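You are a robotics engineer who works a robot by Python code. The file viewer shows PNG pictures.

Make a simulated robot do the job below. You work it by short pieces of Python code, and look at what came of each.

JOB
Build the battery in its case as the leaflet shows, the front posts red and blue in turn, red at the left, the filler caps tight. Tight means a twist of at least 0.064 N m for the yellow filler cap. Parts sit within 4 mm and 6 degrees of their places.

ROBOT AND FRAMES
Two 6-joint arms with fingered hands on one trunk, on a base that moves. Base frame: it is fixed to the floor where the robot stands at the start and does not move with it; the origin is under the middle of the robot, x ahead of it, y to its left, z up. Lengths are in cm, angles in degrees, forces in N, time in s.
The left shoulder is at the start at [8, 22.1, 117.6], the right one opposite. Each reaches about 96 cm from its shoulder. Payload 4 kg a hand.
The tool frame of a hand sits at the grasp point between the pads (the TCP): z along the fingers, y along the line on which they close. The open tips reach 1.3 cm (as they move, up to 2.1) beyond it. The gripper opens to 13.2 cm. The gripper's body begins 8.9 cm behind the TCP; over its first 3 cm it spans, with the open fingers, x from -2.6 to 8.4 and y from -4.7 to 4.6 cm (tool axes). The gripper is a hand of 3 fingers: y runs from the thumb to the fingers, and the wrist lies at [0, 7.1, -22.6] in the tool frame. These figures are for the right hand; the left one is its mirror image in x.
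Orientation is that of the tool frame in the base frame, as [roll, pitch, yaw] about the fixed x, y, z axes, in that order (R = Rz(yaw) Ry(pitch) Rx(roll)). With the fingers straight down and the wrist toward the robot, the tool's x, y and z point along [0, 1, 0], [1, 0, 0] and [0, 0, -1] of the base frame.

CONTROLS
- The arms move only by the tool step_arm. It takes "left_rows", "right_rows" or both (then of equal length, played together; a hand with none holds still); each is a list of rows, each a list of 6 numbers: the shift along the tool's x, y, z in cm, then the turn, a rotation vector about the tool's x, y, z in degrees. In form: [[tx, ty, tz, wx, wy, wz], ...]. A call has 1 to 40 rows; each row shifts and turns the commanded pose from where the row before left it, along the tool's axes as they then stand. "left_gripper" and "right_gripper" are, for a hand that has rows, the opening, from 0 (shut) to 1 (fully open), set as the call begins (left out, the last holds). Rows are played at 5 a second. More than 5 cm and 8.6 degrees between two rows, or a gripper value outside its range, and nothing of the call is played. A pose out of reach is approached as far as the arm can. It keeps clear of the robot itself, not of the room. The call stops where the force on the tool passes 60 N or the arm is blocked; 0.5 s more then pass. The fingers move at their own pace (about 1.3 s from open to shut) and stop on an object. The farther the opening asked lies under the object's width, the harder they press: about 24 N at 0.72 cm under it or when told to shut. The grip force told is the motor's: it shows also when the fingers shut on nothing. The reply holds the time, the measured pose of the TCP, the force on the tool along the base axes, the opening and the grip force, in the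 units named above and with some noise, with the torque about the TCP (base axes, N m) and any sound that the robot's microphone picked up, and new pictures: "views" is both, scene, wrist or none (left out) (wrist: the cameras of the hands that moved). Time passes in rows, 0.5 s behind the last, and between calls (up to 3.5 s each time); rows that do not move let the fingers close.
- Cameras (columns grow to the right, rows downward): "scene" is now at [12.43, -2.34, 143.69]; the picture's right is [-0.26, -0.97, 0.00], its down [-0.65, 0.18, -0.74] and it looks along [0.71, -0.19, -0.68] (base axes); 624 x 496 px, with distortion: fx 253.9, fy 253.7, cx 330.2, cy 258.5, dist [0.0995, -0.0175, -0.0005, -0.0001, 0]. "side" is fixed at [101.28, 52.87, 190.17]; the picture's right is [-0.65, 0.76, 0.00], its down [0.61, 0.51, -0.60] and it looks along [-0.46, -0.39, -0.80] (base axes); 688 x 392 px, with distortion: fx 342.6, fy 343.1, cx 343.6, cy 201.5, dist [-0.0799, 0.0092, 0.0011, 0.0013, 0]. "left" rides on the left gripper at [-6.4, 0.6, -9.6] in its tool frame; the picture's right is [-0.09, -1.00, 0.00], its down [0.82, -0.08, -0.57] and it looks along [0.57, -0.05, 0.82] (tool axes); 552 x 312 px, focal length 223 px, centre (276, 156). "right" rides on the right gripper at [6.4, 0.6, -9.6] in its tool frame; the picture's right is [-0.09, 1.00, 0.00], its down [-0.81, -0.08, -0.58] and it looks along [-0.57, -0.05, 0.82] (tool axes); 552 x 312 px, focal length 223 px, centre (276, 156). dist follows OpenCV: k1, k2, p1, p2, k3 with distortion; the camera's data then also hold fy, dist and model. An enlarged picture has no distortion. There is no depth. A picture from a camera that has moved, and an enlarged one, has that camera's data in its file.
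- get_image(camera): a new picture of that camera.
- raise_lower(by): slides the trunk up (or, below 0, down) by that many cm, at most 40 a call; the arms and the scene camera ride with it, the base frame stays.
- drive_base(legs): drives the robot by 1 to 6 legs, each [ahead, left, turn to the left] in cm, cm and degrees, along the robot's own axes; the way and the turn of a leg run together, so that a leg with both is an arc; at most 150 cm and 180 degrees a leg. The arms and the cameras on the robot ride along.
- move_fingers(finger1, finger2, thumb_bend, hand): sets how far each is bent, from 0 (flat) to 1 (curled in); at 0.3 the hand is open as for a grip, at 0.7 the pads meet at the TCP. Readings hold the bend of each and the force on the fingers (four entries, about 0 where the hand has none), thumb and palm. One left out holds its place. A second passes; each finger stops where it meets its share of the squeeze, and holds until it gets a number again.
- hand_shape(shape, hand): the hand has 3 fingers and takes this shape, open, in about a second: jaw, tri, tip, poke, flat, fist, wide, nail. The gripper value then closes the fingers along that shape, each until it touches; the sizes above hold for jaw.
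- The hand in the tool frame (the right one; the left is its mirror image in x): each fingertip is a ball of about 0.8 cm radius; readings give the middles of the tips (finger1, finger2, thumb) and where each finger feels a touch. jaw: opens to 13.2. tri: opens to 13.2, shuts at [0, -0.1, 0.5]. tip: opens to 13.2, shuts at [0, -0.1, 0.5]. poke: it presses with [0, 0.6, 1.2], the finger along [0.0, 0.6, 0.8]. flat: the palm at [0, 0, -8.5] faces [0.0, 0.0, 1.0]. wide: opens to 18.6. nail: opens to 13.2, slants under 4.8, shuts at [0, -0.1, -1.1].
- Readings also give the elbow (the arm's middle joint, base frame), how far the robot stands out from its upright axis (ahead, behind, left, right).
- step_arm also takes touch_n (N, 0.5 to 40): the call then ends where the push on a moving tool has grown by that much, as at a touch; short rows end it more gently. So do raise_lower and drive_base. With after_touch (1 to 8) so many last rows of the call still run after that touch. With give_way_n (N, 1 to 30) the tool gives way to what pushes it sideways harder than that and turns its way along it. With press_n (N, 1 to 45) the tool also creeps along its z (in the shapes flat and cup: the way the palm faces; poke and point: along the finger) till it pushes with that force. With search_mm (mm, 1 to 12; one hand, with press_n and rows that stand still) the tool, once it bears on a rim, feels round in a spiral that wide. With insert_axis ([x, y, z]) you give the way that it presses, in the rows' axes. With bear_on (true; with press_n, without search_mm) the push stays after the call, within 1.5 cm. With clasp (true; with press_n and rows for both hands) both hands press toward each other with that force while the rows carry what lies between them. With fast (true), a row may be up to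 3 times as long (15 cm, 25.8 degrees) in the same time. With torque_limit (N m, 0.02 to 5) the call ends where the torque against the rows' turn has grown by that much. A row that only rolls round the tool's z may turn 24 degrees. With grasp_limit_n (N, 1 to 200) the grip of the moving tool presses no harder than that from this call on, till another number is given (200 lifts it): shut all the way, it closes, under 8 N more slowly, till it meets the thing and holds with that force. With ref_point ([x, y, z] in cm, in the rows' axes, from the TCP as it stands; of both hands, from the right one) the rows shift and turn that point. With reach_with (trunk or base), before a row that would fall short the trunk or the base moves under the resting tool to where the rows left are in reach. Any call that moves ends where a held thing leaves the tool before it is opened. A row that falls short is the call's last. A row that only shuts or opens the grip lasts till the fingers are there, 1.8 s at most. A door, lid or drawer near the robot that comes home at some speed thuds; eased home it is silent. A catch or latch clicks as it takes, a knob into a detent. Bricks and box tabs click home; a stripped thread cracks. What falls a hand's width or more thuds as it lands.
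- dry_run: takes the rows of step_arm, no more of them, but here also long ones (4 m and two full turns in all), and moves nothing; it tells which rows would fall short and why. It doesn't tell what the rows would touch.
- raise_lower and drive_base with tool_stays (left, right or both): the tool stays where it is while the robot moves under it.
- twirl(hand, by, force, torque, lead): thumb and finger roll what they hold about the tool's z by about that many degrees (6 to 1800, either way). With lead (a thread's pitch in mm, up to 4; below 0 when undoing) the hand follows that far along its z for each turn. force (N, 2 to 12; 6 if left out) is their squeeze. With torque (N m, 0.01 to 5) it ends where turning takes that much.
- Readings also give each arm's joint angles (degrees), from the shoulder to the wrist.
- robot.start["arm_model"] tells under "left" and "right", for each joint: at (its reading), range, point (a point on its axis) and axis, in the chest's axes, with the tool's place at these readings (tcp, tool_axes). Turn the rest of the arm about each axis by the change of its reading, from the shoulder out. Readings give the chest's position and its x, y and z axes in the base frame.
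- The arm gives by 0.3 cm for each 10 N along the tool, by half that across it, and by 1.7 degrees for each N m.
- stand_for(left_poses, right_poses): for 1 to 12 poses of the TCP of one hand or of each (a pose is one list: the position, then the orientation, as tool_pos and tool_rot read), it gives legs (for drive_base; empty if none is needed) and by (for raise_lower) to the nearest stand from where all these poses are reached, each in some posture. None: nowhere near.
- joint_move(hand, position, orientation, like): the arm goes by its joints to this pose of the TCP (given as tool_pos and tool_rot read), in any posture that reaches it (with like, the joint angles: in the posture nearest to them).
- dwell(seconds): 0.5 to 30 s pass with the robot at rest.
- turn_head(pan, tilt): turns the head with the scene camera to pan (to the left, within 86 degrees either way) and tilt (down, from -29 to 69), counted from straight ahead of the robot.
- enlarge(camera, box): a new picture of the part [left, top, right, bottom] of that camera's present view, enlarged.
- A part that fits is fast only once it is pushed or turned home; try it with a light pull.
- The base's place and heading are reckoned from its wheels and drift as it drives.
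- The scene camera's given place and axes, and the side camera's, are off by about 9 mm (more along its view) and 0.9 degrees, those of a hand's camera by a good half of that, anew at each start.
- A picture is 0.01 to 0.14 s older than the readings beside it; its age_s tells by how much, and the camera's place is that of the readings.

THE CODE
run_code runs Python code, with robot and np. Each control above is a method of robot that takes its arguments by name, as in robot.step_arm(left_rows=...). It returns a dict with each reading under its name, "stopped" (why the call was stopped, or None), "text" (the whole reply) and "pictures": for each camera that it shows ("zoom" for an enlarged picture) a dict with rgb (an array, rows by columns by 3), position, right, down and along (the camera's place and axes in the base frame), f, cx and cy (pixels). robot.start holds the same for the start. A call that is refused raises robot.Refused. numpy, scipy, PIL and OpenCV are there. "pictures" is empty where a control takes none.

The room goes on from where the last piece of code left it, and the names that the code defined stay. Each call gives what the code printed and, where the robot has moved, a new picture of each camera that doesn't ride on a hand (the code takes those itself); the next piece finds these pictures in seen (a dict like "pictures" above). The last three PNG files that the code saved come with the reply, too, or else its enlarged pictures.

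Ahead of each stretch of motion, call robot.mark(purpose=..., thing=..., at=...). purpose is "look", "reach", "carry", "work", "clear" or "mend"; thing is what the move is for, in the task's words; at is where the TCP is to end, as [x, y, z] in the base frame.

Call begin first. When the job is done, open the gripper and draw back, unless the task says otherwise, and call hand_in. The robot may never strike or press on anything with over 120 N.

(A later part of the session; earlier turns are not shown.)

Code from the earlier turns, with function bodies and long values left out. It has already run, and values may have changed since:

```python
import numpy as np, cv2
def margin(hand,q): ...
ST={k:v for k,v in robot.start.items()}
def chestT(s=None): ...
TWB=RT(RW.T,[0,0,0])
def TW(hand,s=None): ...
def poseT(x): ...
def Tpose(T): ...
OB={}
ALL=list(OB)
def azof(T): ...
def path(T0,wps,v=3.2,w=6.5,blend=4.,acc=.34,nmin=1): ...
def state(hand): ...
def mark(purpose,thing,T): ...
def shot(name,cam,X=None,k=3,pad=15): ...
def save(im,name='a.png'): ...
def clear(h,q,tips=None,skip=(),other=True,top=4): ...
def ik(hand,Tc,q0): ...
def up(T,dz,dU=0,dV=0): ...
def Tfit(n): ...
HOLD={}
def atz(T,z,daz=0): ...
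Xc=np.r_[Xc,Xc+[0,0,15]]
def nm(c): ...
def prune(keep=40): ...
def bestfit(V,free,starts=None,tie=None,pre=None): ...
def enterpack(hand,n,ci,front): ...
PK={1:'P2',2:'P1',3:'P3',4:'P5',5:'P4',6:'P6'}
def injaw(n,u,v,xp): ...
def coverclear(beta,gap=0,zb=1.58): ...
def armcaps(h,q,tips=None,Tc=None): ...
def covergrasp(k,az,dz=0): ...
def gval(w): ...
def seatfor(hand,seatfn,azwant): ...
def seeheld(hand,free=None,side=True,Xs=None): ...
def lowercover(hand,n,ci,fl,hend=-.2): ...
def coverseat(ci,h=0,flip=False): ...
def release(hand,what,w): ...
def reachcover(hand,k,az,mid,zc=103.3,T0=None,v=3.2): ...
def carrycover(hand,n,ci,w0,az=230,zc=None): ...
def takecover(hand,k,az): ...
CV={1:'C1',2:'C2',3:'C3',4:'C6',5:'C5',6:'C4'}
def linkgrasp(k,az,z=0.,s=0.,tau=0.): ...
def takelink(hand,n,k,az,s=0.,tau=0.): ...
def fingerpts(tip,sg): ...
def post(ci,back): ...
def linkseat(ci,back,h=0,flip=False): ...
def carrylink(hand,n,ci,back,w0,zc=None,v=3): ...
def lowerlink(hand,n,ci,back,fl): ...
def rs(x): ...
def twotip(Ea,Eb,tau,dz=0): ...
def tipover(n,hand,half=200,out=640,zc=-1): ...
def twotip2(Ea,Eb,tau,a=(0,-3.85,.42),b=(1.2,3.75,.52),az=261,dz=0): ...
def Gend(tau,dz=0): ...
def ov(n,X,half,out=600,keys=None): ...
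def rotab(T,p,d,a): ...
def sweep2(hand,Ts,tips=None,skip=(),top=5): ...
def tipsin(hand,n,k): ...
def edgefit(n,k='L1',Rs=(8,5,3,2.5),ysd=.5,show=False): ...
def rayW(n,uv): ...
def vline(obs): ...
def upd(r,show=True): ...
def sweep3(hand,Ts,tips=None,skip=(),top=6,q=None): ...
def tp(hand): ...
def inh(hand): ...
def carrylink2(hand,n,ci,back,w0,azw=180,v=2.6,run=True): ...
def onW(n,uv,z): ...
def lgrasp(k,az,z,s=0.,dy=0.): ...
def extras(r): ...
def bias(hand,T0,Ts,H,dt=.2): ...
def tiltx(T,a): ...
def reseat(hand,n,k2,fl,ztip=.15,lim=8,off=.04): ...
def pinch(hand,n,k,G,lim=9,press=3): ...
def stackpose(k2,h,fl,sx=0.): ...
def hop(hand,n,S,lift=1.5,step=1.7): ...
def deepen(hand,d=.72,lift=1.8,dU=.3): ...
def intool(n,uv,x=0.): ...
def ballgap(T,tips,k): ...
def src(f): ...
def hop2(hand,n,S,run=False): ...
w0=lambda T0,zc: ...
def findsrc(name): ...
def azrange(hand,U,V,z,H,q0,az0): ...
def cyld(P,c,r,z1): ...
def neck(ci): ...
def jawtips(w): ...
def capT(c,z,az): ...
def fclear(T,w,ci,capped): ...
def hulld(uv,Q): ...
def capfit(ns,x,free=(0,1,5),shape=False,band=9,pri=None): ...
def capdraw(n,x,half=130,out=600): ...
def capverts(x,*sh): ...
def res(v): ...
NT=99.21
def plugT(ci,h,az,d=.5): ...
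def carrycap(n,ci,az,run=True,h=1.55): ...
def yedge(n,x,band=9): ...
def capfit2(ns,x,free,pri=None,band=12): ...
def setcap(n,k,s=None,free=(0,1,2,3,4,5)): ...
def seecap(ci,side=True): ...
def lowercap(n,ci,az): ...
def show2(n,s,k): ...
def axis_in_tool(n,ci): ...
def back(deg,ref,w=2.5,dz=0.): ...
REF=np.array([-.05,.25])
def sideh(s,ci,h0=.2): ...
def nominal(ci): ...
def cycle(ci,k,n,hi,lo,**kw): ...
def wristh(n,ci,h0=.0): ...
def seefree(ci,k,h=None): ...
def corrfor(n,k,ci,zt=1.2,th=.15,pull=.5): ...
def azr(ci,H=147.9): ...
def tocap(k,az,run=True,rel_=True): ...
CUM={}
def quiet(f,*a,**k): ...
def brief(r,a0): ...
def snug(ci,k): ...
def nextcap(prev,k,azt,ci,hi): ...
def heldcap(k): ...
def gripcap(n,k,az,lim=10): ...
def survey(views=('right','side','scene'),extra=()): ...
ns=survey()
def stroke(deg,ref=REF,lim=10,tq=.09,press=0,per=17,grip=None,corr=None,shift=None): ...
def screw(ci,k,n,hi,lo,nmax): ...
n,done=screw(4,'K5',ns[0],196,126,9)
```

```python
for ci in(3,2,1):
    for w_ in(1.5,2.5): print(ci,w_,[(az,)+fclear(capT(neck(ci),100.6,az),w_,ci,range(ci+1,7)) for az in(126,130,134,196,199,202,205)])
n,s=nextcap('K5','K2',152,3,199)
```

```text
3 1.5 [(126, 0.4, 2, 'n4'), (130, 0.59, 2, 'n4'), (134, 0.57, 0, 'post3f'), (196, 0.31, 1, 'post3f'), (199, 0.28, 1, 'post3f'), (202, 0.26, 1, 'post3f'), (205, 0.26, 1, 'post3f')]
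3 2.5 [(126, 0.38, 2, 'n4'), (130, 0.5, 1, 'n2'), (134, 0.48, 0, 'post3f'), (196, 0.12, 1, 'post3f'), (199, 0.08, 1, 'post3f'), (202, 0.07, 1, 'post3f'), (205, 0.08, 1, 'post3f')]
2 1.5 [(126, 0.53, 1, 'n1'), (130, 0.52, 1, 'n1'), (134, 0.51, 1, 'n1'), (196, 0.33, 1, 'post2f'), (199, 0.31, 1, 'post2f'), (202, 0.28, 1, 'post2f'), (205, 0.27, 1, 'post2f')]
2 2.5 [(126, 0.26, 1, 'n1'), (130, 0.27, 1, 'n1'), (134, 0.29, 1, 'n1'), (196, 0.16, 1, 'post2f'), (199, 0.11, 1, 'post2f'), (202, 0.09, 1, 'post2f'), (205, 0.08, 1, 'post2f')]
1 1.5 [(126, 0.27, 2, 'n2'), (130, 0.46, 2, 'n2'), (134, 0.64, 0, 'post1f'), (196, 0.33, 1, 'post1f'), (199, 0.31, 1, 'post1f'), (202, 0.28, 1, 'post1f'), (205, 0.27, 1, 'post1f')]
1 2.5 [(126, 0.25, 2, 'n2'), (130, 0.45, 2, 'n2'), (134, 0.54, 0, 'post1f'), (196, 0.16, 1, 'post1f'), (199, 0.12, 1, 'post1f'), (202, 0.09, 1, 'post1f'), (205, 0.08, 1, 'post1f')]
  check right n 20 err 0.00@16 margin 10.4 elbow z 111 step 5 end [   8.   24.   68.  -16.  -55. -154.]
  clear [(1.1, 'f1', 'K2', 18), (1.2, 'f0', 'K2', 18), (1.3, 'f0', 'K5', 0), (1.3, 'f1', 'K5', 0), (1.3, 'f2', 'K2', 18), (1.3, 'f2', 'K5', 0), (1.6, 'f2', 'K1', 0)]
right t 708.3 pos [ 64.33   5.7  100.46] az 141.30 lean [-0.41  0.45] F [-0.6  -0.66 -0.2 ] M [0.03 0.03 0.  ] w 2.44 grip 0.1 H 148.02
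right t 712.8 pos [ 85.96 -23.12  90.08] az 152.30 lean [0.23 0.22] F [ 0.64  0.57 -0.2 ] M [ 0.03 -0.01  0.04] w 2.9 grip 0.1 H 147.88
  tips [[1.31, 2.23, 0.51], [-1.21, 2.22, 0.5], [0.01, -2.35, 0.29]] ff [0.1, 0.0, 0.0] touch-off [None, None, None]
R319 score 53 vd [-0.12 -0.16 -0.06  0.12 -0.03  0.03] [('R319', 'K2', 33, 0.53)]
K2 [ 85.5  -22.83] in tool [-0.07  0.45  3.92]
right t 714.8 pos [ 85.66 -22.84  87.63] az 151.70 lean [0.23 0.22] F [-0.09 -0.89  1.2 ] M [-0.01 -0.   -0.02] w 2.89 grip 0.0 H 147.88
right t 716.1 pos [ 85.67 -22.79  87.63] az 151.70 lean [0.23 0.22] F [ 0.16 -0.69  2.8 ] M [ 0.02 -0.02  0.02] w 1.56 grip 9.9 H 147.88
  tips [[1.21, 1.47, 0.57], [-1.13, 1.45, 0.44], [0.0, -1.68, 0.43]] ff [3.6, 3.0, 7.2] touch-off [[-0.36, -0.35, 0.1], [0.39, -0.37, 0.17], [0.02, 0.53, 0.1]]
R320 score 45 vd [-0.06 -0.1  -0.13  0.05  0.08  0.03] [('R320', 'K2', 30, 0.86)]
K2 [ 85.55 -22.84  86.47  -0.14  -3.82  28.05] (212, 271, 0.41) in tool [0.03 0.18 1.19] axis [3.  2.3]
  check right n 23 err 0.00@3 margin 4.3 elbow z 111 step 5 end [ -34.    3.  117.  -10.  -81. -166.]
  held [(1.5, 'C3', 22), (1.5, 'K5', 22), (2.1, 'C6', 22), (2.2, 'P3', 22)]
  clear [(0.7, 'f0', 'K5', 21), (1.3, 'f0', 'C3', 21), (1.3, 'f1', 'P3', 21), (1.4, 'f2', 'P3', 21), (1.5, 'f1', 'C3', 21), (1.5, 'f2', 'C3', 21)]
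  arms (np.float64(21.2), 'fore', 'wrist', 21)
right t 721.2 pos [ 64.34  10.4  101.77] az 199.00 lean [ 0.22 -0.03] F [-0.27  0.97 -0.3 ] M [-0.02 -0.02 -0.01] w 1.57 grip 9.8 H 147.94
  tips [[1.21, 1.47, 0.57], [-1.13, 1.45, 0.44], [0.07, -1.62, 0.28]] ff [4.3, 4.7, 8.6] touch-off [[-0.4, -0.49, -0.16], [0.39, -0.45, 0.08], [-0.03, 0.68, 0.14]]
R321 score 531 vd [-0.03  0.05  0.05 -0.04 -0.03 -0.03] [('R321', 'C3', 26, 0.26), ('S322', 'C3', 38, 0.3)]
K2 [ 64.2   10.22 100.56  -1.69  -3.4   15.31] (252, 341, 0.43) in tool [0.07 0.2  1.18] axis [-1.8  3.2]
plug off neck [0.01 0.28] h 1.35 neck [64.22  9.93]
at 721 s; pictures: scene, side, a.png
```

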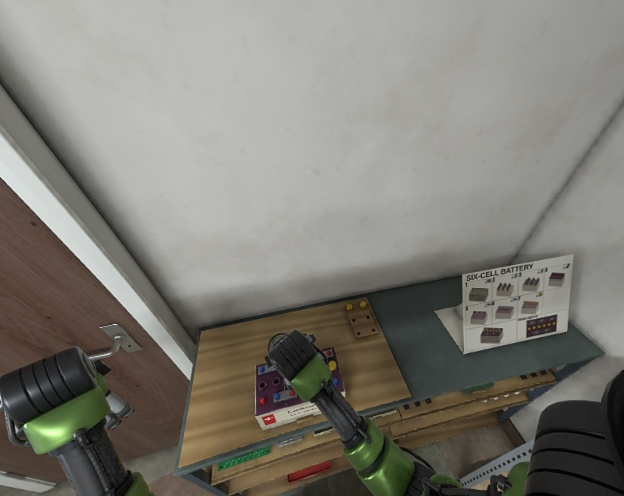

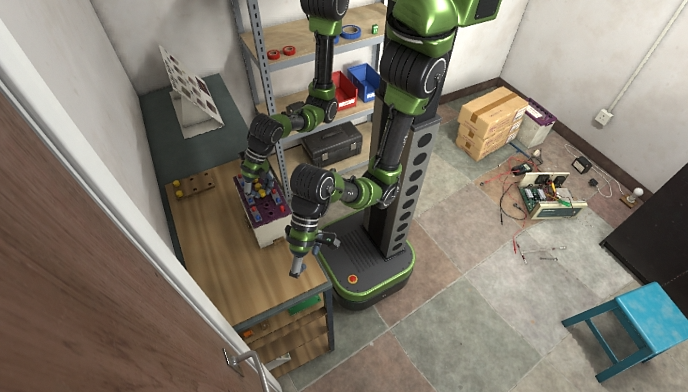

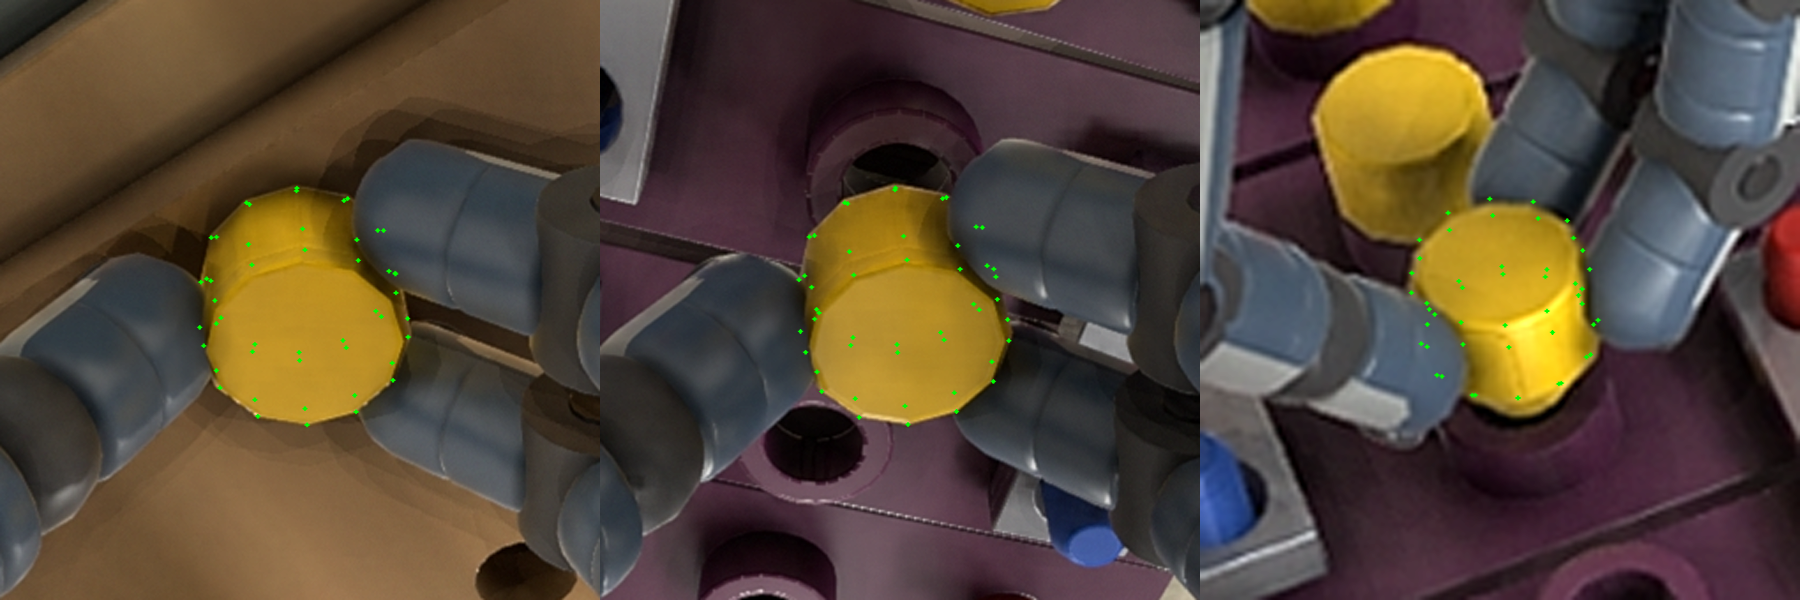

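```python
n,s=lowercap(n,3,199); show2(n,s,'K2')
```

```text
STOPPED: stopped in row 8 (right hand): the force on the tool changed by as much as was asked; the commanded pose now lies on the row's line, as far along as the tool got
right t 723.2 pos [ 64.51   9.98 100.86] az 199.00 lean [0.09 0.03] F [-0.92  0.72  0.2 ] M [-0.02  0.02 -0.02] w 1.56 grip 9.9 H 147.93
  tips [[1.2, 1.52, 0.36], [-1.13, 1.45, 0.44], [-0.06, -1.56, 0.36]] ff [5.2, 5.6, 9.2] touch-off [[-0.4, -0.45, 0.04], [0.47, -0.45, 0.03], [0.02, 0.52, 0.02]]
R323 score 529 vd [-0.05  0.03 -0.    0.03 -0.07  0.02] [('R323', 'C3', 15, 0.28), ('S324', 'C3', 32, 0.38)]
K2 [64.28  9.91 99.61 -1.37 -3.23 14.84] (227, 339, 0.51) in tool [0.01 0.16 1.21] axis [-1.5  3.1]
plug off neck [0.09 0.02] h 0.40 neck [64.22  9.88]
at 723 s; pictures: scene, side, a.png
```

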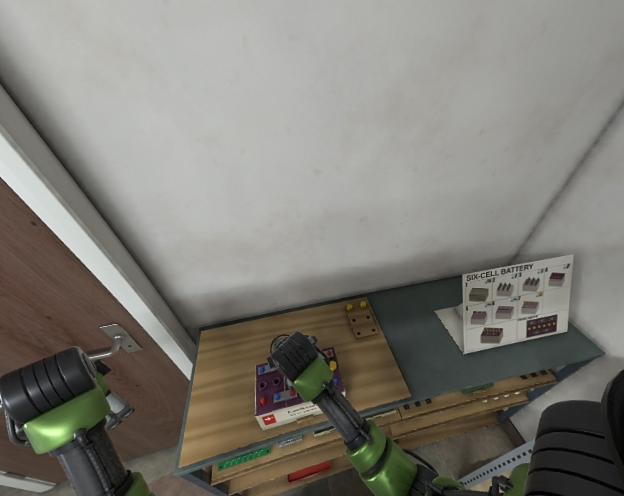

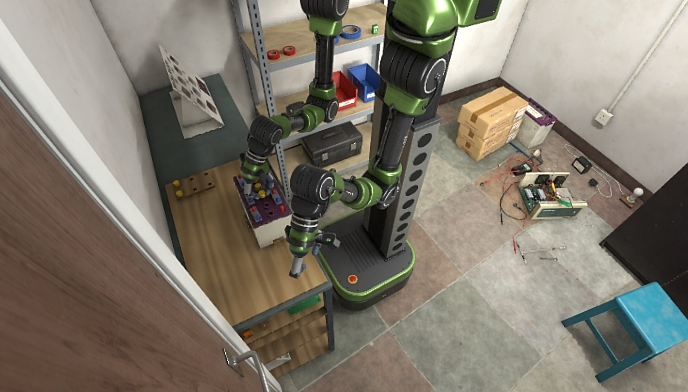

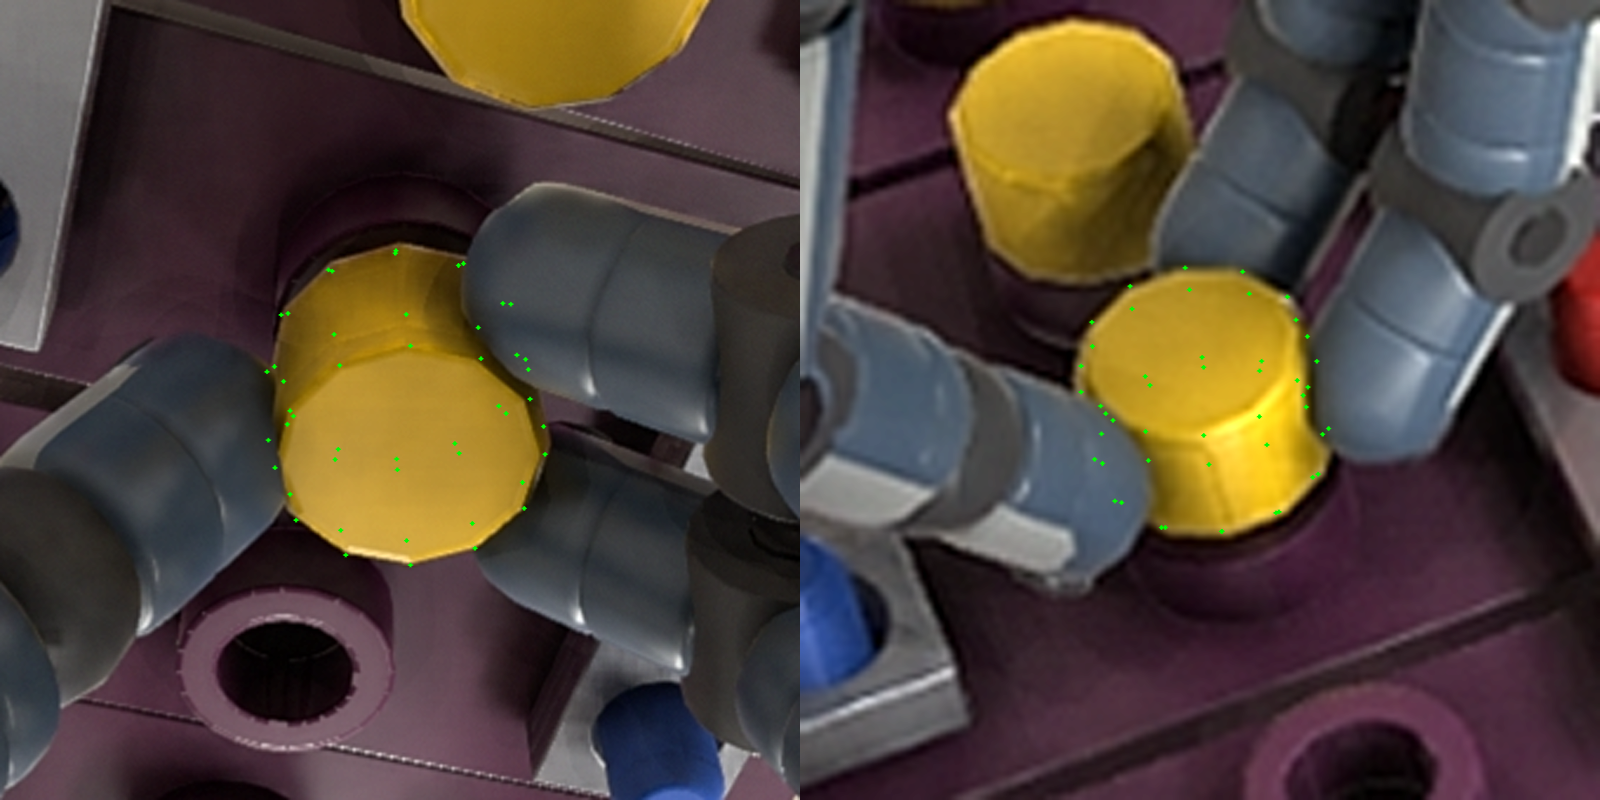

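```python
def screwall(ci,k,n,hi,lo):
    n,done=screw(ci,k,n,hi,lo,3); h=OB[k]['x'][2]-NT
    if done or CUM[k]<190 or h>.44: print('check first'); return n,False
    n,done=screw(ci,k,n,hi,lo,9)
    if done: n,s=seefree(ci,k,.1); show2(n,s,k)
    return n,done
n,done=screwall(3,'K2',n,200,128)
```

```text
71 az 199->127.8 F [2.6, -0.3, 2.6] Mz 0.02 ff [6.4, 7.3, 10.9] z 100.78  corr None | open ff 0.1 h 0.48 dyaw -2 tool [0.04 0.29 1.06] cover [-0.2  -0.01] -1.5
144 az 200->127.8 F [1.6, -0.3, 0.1] Mz 0.01 ff [4.5, 5.3, 10.2] z 100.66  corr None | open ff 0.1 h 0.42 dyaw -2 tool [0.06 0.37 0.98] cover [-0.19 -0.01] -1.6
215 az 200->128.4 F [1.0, -0.4, 0.0] Mz 0.03 ff [4.9, 5.7, 10.0] z 100.82  corr [ 0.    0.   -0.22] | open ff 0.1 h 0.37 dyaw -1 tool [0.01 0.33 1.27] cover [-0.2   0.02] -2.1
286 az 200->128.3 F [0.2, 2.0, -0.8] Mz -0.01 ff [4.4, 6.6, 9.3] z 100.78  corr None | open ff 0.1 h 0.35 dyaw -2 tool [0.17 0.31 1.35] cover [-0.09  0.06] -1.8
359 az 200->127.4 F [3.2, -1.4, 0.8] Mz -0.03 ff [5.2, 5.2, 12.8] z 100.81  corr None | open ff 0.1 h 0.31 dyaw -1 tool [0.1  0.36 1.38] cover [-0.22  0.07] -1.3
431 az 201->128.1 F [3.5, -0.5, 0.8] Mz -0.01 ff [4.7, 5.2, 11.6] z 100.77  corr None | open ff 0.1 h 0.27 dyaw 0 tool [0.12 0.35 1.44] cover [-0.21  0.08] -1.7
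503 az 200->128.0 F [3.0, -2.4, 0.4] Mz -0.02 ff [5.0, 6.1, 12.8] z 100.51  corr [0.   0.   0.24] | open ff 0.1 h 0.24 dyaw -2 tool [0.1  0.42 1.21] cover [-0.21  0.05] -1.7
575 az 200->127.9 F [2.4, -2.7, -0.6] Mz 0.03 ff [4.6, 5.9, 11.6] z 100.54  corr None | open ff 0.1 h 0.20 dyaw -1 tool [0.03 0.28 1.24] cover [-0.21  0.09] -1.6
647 az 200->128.1 F [1.6, 1.2, 0.2] Mz -0.01 ff [5.3, 7.1, 10.4] z 100.52  corr None | open ff 0.1 h 0.15 dyaw -2 tool [0.04 0.33 1.31] cover [-0.23  0.02] -1.9
719 az 200->128.1 F [0.3, -0.2, -0.3] Mz 0.05 ff [5.9, 5.6, 10.0] z 100.62  corr None | open ff 0.1 h 0.12 dyaw -3 tool [-0.01  0.32  1.31] cover [-0.22  0.04] -2.3
746 az 200->173.6 F [2.3, 0.1, -0.5] Mz 0.02 ff [7.4, 7.3, 11.6] z 100.55 STOP corr None
R345 score 498 vd [-0.1   0.04  0.07 -0.01 -0.08  0.07] [('R345', 'C3', 14, 0.26), ('S346', 'C3', 23, 0.36)]
K2 h 0.09 yaw 13.2 (168, 255, 0.54) off neck [-0.   -0.07] in tool [-0.03  0.29  1.23] cover [64.18  9.98 -2.82]
at 770 s; pictures: scene, side, a.png
```

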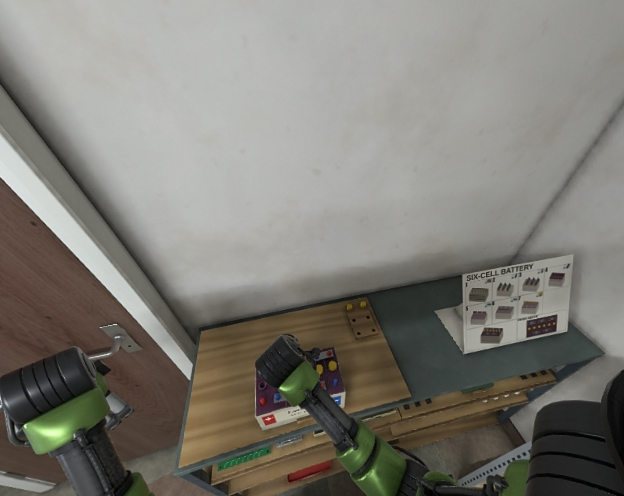

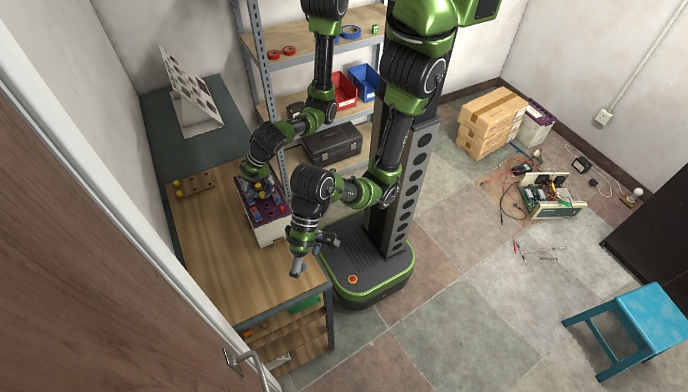

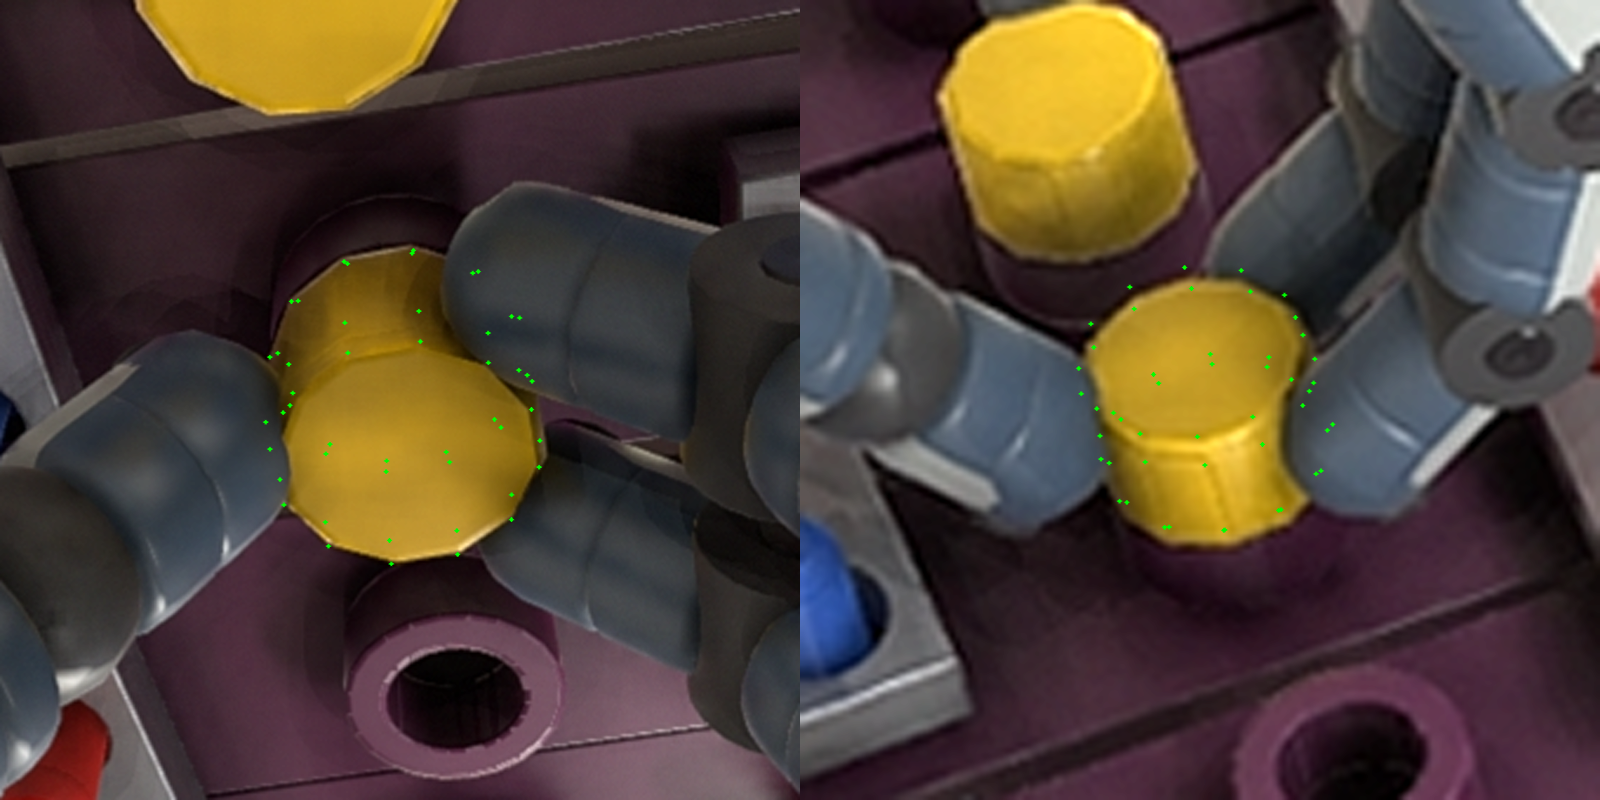

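```python
snug(3,'K2')
```

```text
STOPPED: stopped in row 4 (right hand): the torque grew by the amount asked; the commanded pose is now the measured one
right t 771.4 pos [ 64.47   9.87 100.55] az 169.10 lean [-0.41 -0.02] F [ 1.37 -0.22  0.4 ] M [ 0.03 -0.07  0.14] w 1.45 grip 12.2 H 147.93
  tips [[1.17, 1.44, 0.47], [-1.15, 1.5, 0.49], [-0.06, -1.48, 0.45]] ff [10.4, 6.4, 12.1] touch-off [[-0.45, -0.38, 0.01], [0.45, -0.36, 0.0], [0.13, 0.56, -0.1]]
  turned 4.5 in 1.1 s
R347 score 491 vd [-0.01  0.03  0.06  0.01  0.02  0.01] [('R347', 'C3', 14, 0.44), ('S348', 'C3', 24, 0.31)]
K2 h 0.08 yaw 14.5 (165, 249, 0.55) off neck [-0.01 -0.06] in tool [-0.03  0.3   1.23] cover [64.19  9.97 -2.94]
cap turned on cover -1.4
at 771 s; pictures: scene, side, a.png
```

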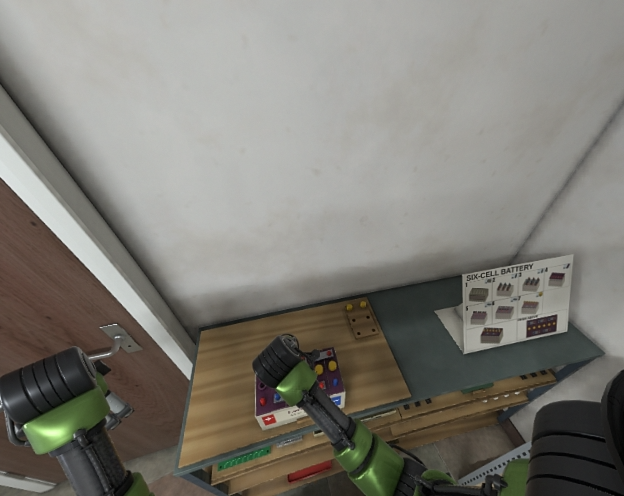

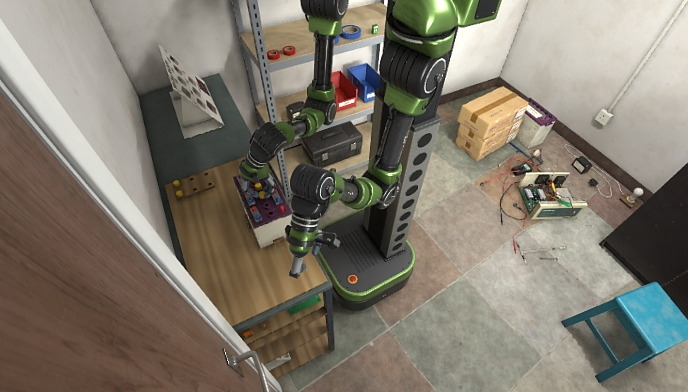

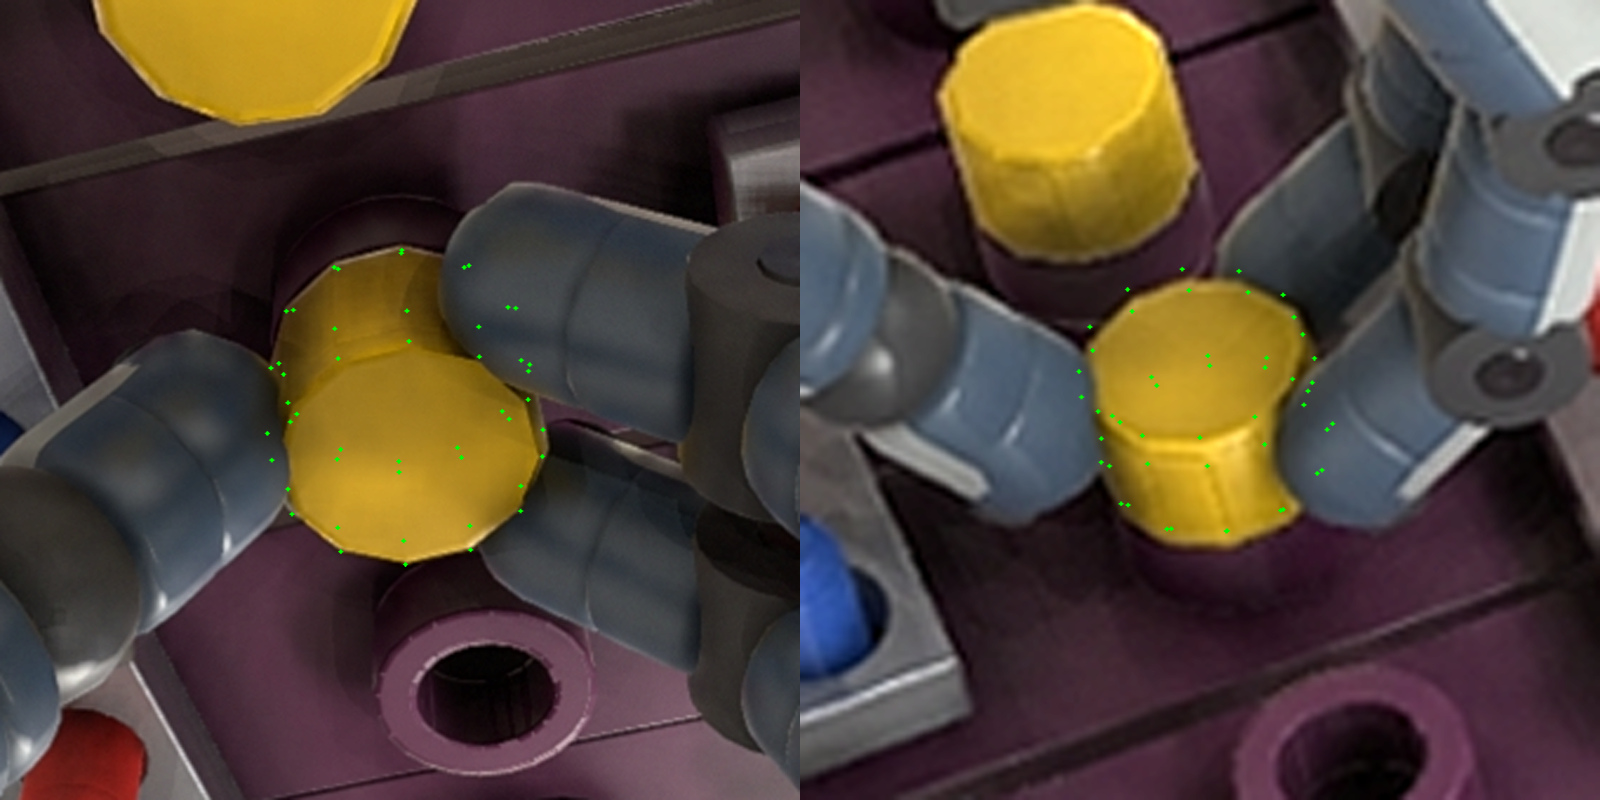

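```python
def wallcheck(Ts,tips,q=None):
    q=np.array(ST['right_joint angles'] if q is None else q); Ci=np.linalg.inv(TWB@chestT()); best=(99,); mm=99
    for i,T in enumerate(Ts):
        q,e=ik('right',Ci@T,q); mm=min(mm,margin('right',q))
        for d,a,b in clear('right',q,tips,other=False,top=60):
            if b=='wall' and d<best[0]: best=(d,a,i)
    print('wall',best,'margin %.1f'%mm); return q
for k,az,ci in(('K6',140,2),('K3',140,1)):
    T0=TW('right'); Th=capT(OB[k]['x'],90.1,az); Ts=path(T0,[atz(T0,104.1),atz(Th,104.1),Th],3.0,6.5,[1.6,5],.3); q=wallcheck(Ts+[up(Th,-2.4)],jawtips(2.8))
    G=up(Th,-2.4); T1=capT(neck(ci),102,203); Ts=path(G,[atz(G,104.5),atz(T1,103.9),T1],2.8,6,[5,1.5],.27); wallcheck(Ts,jawtips(1.6),q)
```

```text
wall (1.9, 'g2', 16) margin 21.4
wall (2.1, 'g2', 0) margin 5.5
wall (2.0, 'g2', 17) margin 21.5
wall (2.1, 'g2', 0) margin 9.1
at 771 s; pictures: none, as the robot has not moved
```

```python
n,s=nextcap('K2','K6',135,2,203)
```

```text
check right n 21 err 0.00@17 margin 21.3 elbow z 111 step 7 end [  -0.   39.   43.  -34.  -57. -121.]
  clear [(1.2, 'f0', 'K6', 19), (1.2, 'f1', 'K6', 19), (1.2, 'f2', 'K6', 19), (1.3, 'f1', 'K2', 0), (1.4, 'f0', 'K2', 0), (1.5, 'f2', 'K2', 0), (1.8, 'f2', 'P3', 0)]
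right t 772.6 pos [ 64.46   9.88 100.58] az 169.00 lean [-0.31 -0.04] F [-0.09 -0.04 -0.4 ] M [-0.01 -0.01 -0.02] w 2.34 grip 0.0 H 147.93
right t 777.9 pos [ 91.97 -17.03  90.02] az 135.30 lean [ 0.21 -0.07] F [0.04 0.45 0.2 ] M [0.   0.   0.01] w 2.86 grip 0.1 H 147.95
  tips [[1.24, 2.13, 0.47], [-1.15, 2.15, 0.43], [0.0, -2.29, 0.39]] ff [0.0, 0.0, 0.0] touch-off [None, None, None]
R349 score 37 vd [-0.16  0.05 -0.13 -0.   -0.09 -0.03] [('R349', 'K6', 33, 0.86)]
K6 [ 91.56 -16.88] in tool [0.   0.35 3.71]
right t 779.8 pos [ 91.71 -16.93  87.65] az 134.90 lean [ 0. -0.] F [-0.01  0.32  0.3 ] M [-0.01 -0.01  0.01] w 2.86 grip 0.1 H 147.95
right t 781.4 pos [ 91.7  -16.96  87.65] az 134.80 lean [0.14 0.14] F [-0.14  0.37  1.4 ] M [0.04 0.03 0.  ] w 1.69 grip 9.0 H 147.95
  tips [[1.13, 1.63, 0.53], [-1.15, 1.63, 0.54], [-0.02, -1.55, 0.29]] ff [2.8, 4.7, 6.8] touch-off [[-0.46, -0.56, -0.08], [0.36, -0.37, 0.15], [-0.18, 0.75, 0.22]]
R350 score 37 vd [-0.02 -0.03 -0.1   0.03 -0.02  0.  ] [('R350', 'K6', 28, 0.72)]
K6 [ 91.47 -16.82  86.48  -3.76  -0.09  30.95] (230, 276, 0.25) in tool [-0.03  0.31  1.19] axis [-0.7  3.8]
  check right n 24 err 0.00@2 margin 5.7 elbow z 111 step 7 end [ -38.    7.  113.  -10.  -80. -166.]
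  held [(1.5, 'C2', 23), (1.8, 'K2', 23), (2.2, 'C1', 23), (2.3, 'C3', 23)]
  clear [(0.9, 'f0', 'K2', 22), (1.2, 'f1', 'P1', 22), (1.4, 'f0', 'C2', 22), (1.4, 'f1', 'C2', 22), (1.6, 'f2', 'C2', 22), (1.6, 'f2', 'P1', 22)]
  arms (np.float64(17.7), 'fore', 'wrist', 22)
right t 786.8 pos [ 64.74  14.5  101.9 ] az 202.70 lean [0.18 0.08] F [ 0.23  0.52 -0.3 ] M [-0.01 -0.01  0.  ] w 1.55 grip 9.9 H 147.82
  tips [[1.21, 1.4, 0.53], [-1.15, 1.63, 0.54], [-0.02, -1.55, 0.29]] ff [3.4, 4.5, 7.6] touch-off [[-0.55, -0.26, -0.04], [0.35, -0.52, -0.02], [-0.04, 0.72, 0.12]]
R351 score 420 vd [-0.03  0.    0.01 -0.04 -0.03 -0.04] [('R351', 'C2', 26, 1.03), ('S352', 'C2', 35, 0.37)]
K6 [ 64.53  14.39 100.74  -1.65  -5.71   8.18] (255, 357, 0.66) in tool [-0.04  0.24  1.2 ] axis [-3.  5.]
plug off neck [0.21 0.28] h 1.53 neck [64.37 14.11]
at 787 s; pictures: scene, side, a.png
```

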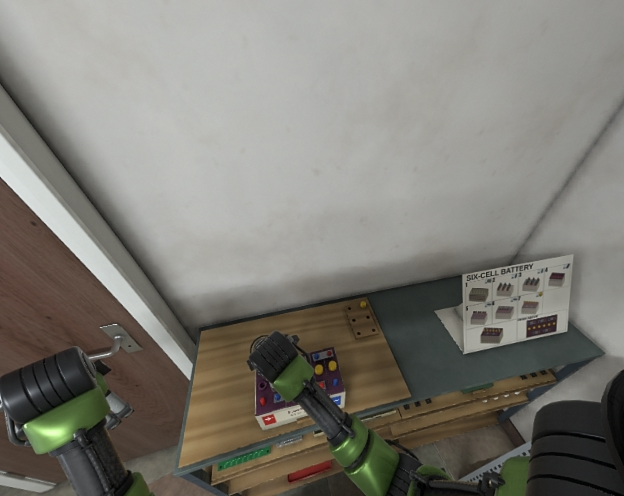

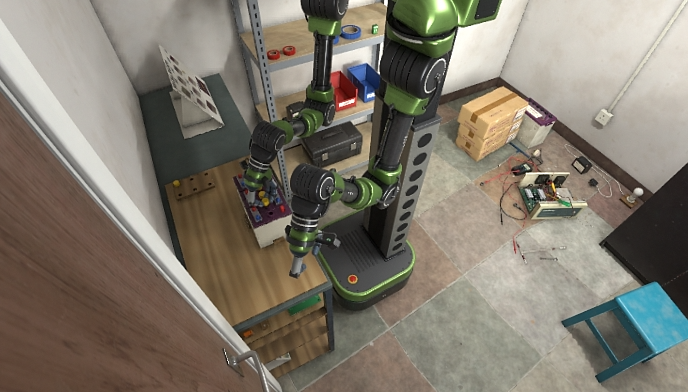

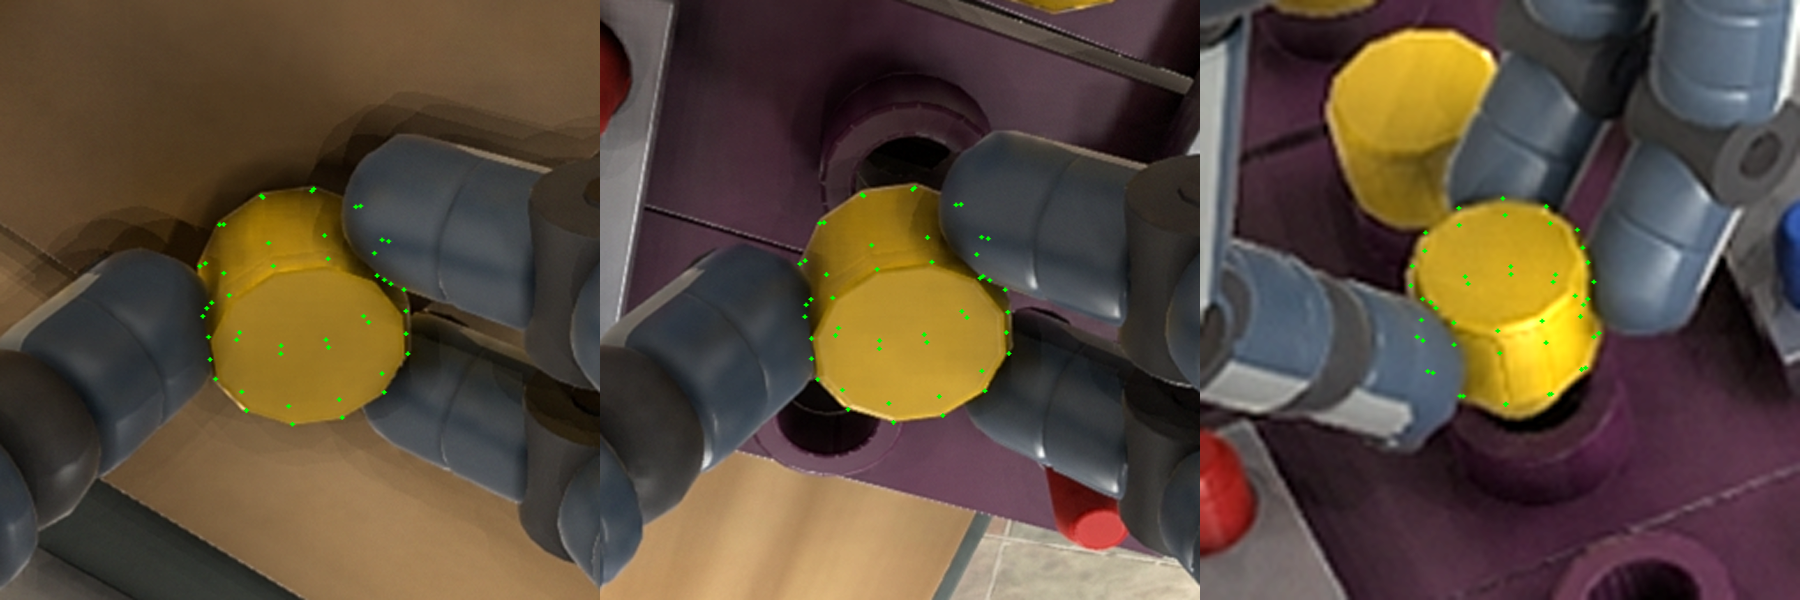

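```python
n,s=lowercap(n,2,203); show2(n,s,'K6')
```

```text
STOPPED: stopped in row 8 (right hand): the force on the tool changed by as much as was asked; the commanded pose now lies on the row's line, as far along as the tool got
right t 788.8 pos [ 64.69  14.   100.7 ] az 203.10 lean [0.09 0.04] F [0.32 0.01 1.5 ] M [ 0.02  0.01 -0.03] w 1.63 grip 10.0 H 147.81
  tips [[1.18, 1.39, 0.35], [-1.23, 1.44, 0.46], [-0.08, -1.56, 0.45]] ff [4.1, 5.3, 8.3] touch-off [[-0.51, -0.38, 0.07], [0.26, -0.51, -0.02], [0.0, 0.7, -0.04]]
R353 score 383 vd [-0.07  0.16 -0.04 -0.05 -0.1   0.01] [('R353', 'C2', 19, 0.19), ('S354', 'C2', 27, 0.76)]
K6 [64.41 14.02 99.62 -4.26 -1.13 38.02] (265, 345, 0.54) in tool [-0.07  0.23  1.19] axis [-3.9  2.1]
plug off neck [ 0.06 -0.29] h 0.41 neck [64.38 14.28]
at 789 s; pictures: scene, side, a.png
```

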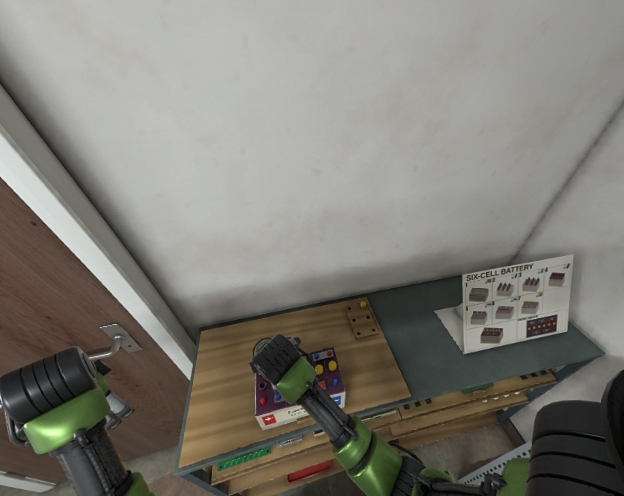

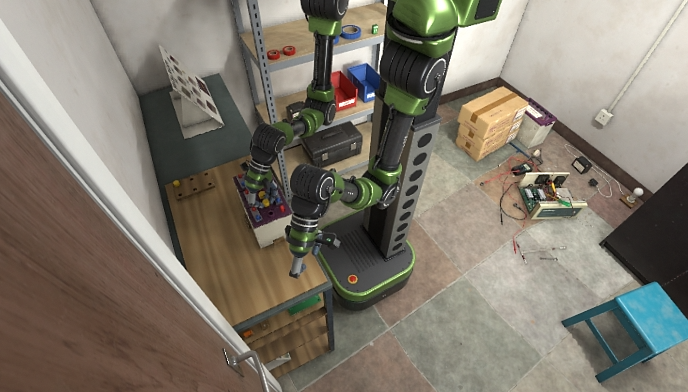

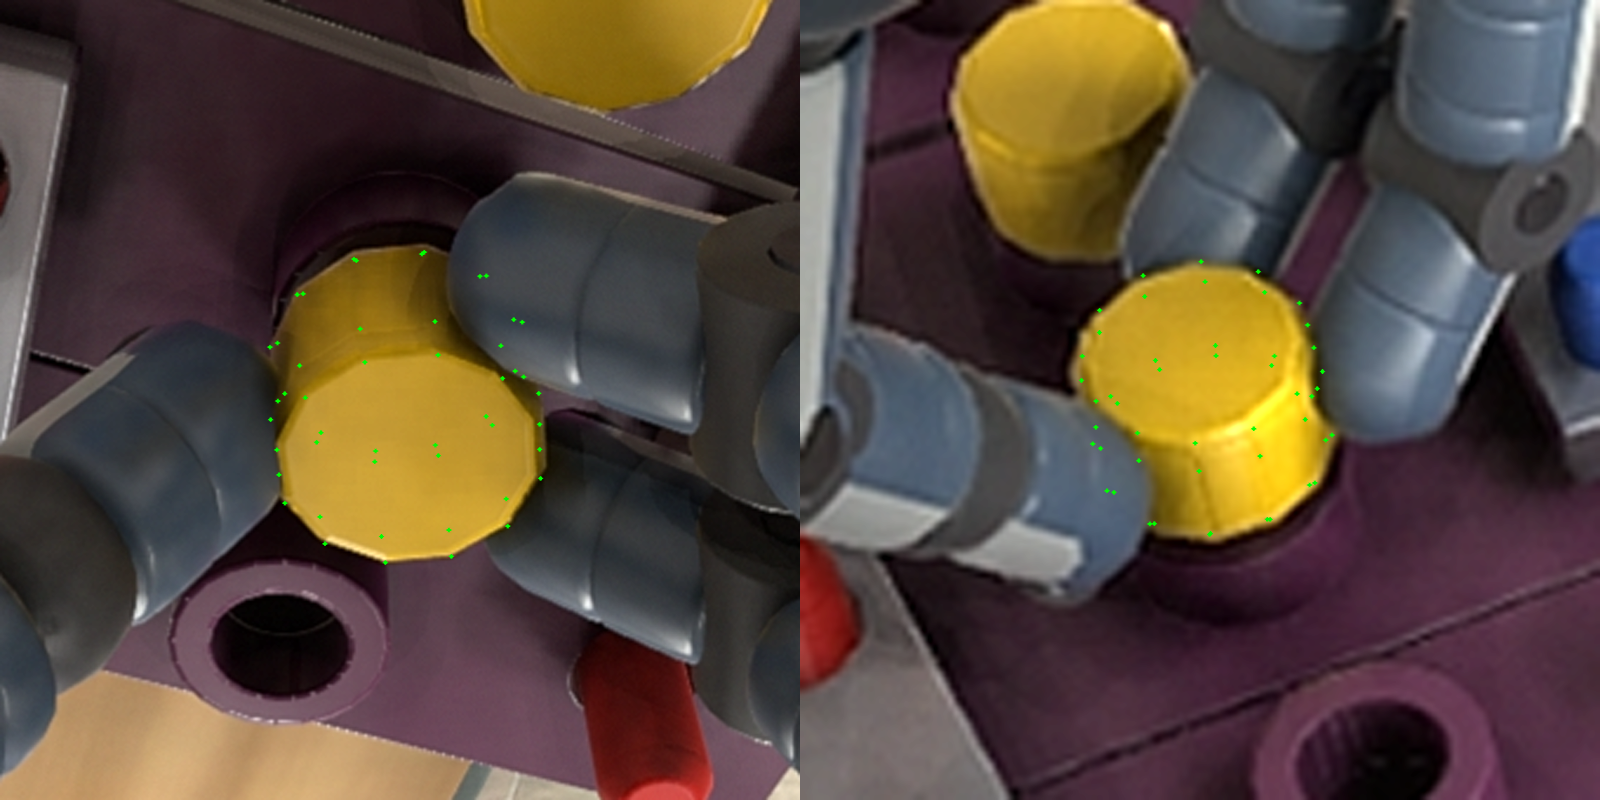

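```python
OB['C2']['x'][:2]=[64.39,14.08]
def seefree(ci,k,h=None):
    n=nm('R'); shot(n,'right'); s=nm('S'); shot(s,'side',Xc,6,4); rest=[a for a in ALL if a!=k]; x0=OB[CV[ci]]['x'].copy(); bestfit({n:rest,s:rest},{CV[ci]:[0,1,5]})
    y0,_,q0=capfit2([n],np.r_[(neck(ci)+x0[:2])/2+[.02,-.05],OB[k]['x'][2] if h is None else NT+h,0,0,0],(0,1,2,5),band=12); OB[k]['x']=y0
    if np.linalg.norm(y0[:2]-[0,-.05]-neck(ci))>.12: OB[CV[ci]]['x'][:2]=y0[:2]+[0,.05]; print('cover tied to cap')
    print(k,'h %.2f yaw %.1f'%(y0[2]-NT,y0[5]),q0,'off neck',(y0[:2]-neck(ci)).round(2),'in tool',(np.linalg.inv(Tfit(n))@np.r_[y0[:3],1])[:3].round(2),'cover',OB[CV[ci]]['x'][[0,1,5]].round(2)); prune(); return n,s
print(axis_in_tool(n,2))
n,done=screwall(2,'K6',n,204,130)
```

```text
[-0.13  0.22  0.6 ]
 73 az 203->129.7 F [2.4, -2.3, 2.9] Mz 0.00 ff [4.6, 5.9, 11.2] z 100.71  corr None | open ff 0.1 h 0.47 dyaw -1 tool [0.14 0.2  0.92] cover [-0.12  0.13] -1.3
147 az 204->130.1 F [0.8, 0.9, 0.0] Mz -0.03 ff [4.5, 7.0, 10.6] z 100.82  corr [ 0.2  -0.07 -0.28] | open ff 0.1 h 0.40 dyaw -1 tool [-0.03  0.21  1.22] cover [ 0.01 -0.01] -1.2
221 az 204->130.1 F [-0.8, 0.4, -0.2] Mz 0.02 ff [5.4, 6.5, 9.8] z 100.82  corr None | open ff 0.1 h 0.35 dyaw -0 tool [-0.02  0.25  1.25] cover [-0.04 -0.05] -1.2
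295 az 204->129.8 F [0.3, 1.5, 0.1] Mz 0.02 ff [3.9, 4.6, 6.5] z 100.73  corr None | open ff 0.1 h 0.33 dyaw -1 tool [-0.08  0.39  1.24] cover [-0.12 -0.06] -1.3
370 az 204->129.5 F [0.3, 2.2, 1.1] Mz 0.06 ff [6.2, 6.6, 10.5] z 100.79  corr None | open ff 0.1 h 0.29 dyaw -0 tool [-0.04  0.26  1.27] cover [-0.06 -0.06] -1.3
444 az 204->130.3 F [1.2, 1.4, -0.1] Mz 0.02 ff [4.8, 6.8, 9.6] z 100.80  corr None | open ff 0.1 h 0.27 dyaw -4 tool [0.07 0.2  1.31] cover [0.   0.02] -1.3
518 az 204->130.0 F [0.9, 1.7, 0.0] Mz 0.03 ff [4.8, 5.1, 7.4] z 100.66  corr None | open ff 0.1 h 0.22 dyaw -3 tool [0.06 0.14 1.35] cover [-0.    0.02] -1.3
592 az 204->130.1 F [1.7, 1.0, -0.6] Mz 0.00 ff [5.3, 7.0, 10.7] z 100.68  corr None | open ff 0.1 h 0.17 dyaw -2 tool [0.05 0.34 1.46] cover [-0.13 -0.01] -1.4
666 az 204->129.9 F [0.9, 0.4, 0.6] Mz 0.06 ff [6.3, 6.6, 10.7] z 100.53  corr [0.   0.   0.26] | open ff 0.1 h 0.14 dyaw 0 tool [0.01 0.31 1.17] cover [-0.13 -0.02] -1.4
738 az 204->132.4 F [1.1, 1.5, 0.3] Mz 0.05 ff [6.0, 6.9, 10.5] z 100.49 STOP corr None
R373 score 361 vd [-0.01  0.03  0.02  0.01 -0.11  0.01] [('R373', 'C2', 15, 0.29), ('S374', 'C2', 16, 0.39)]
K6 h 0.09 yaw 11.4 (163, 243, 0.53) off neck [-0.04 -0.06] in tool [-0.08  0.28  1.15] cover [64.35 13.91 -2.58]
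at 834 s; pictures: scene, side, a.png
```

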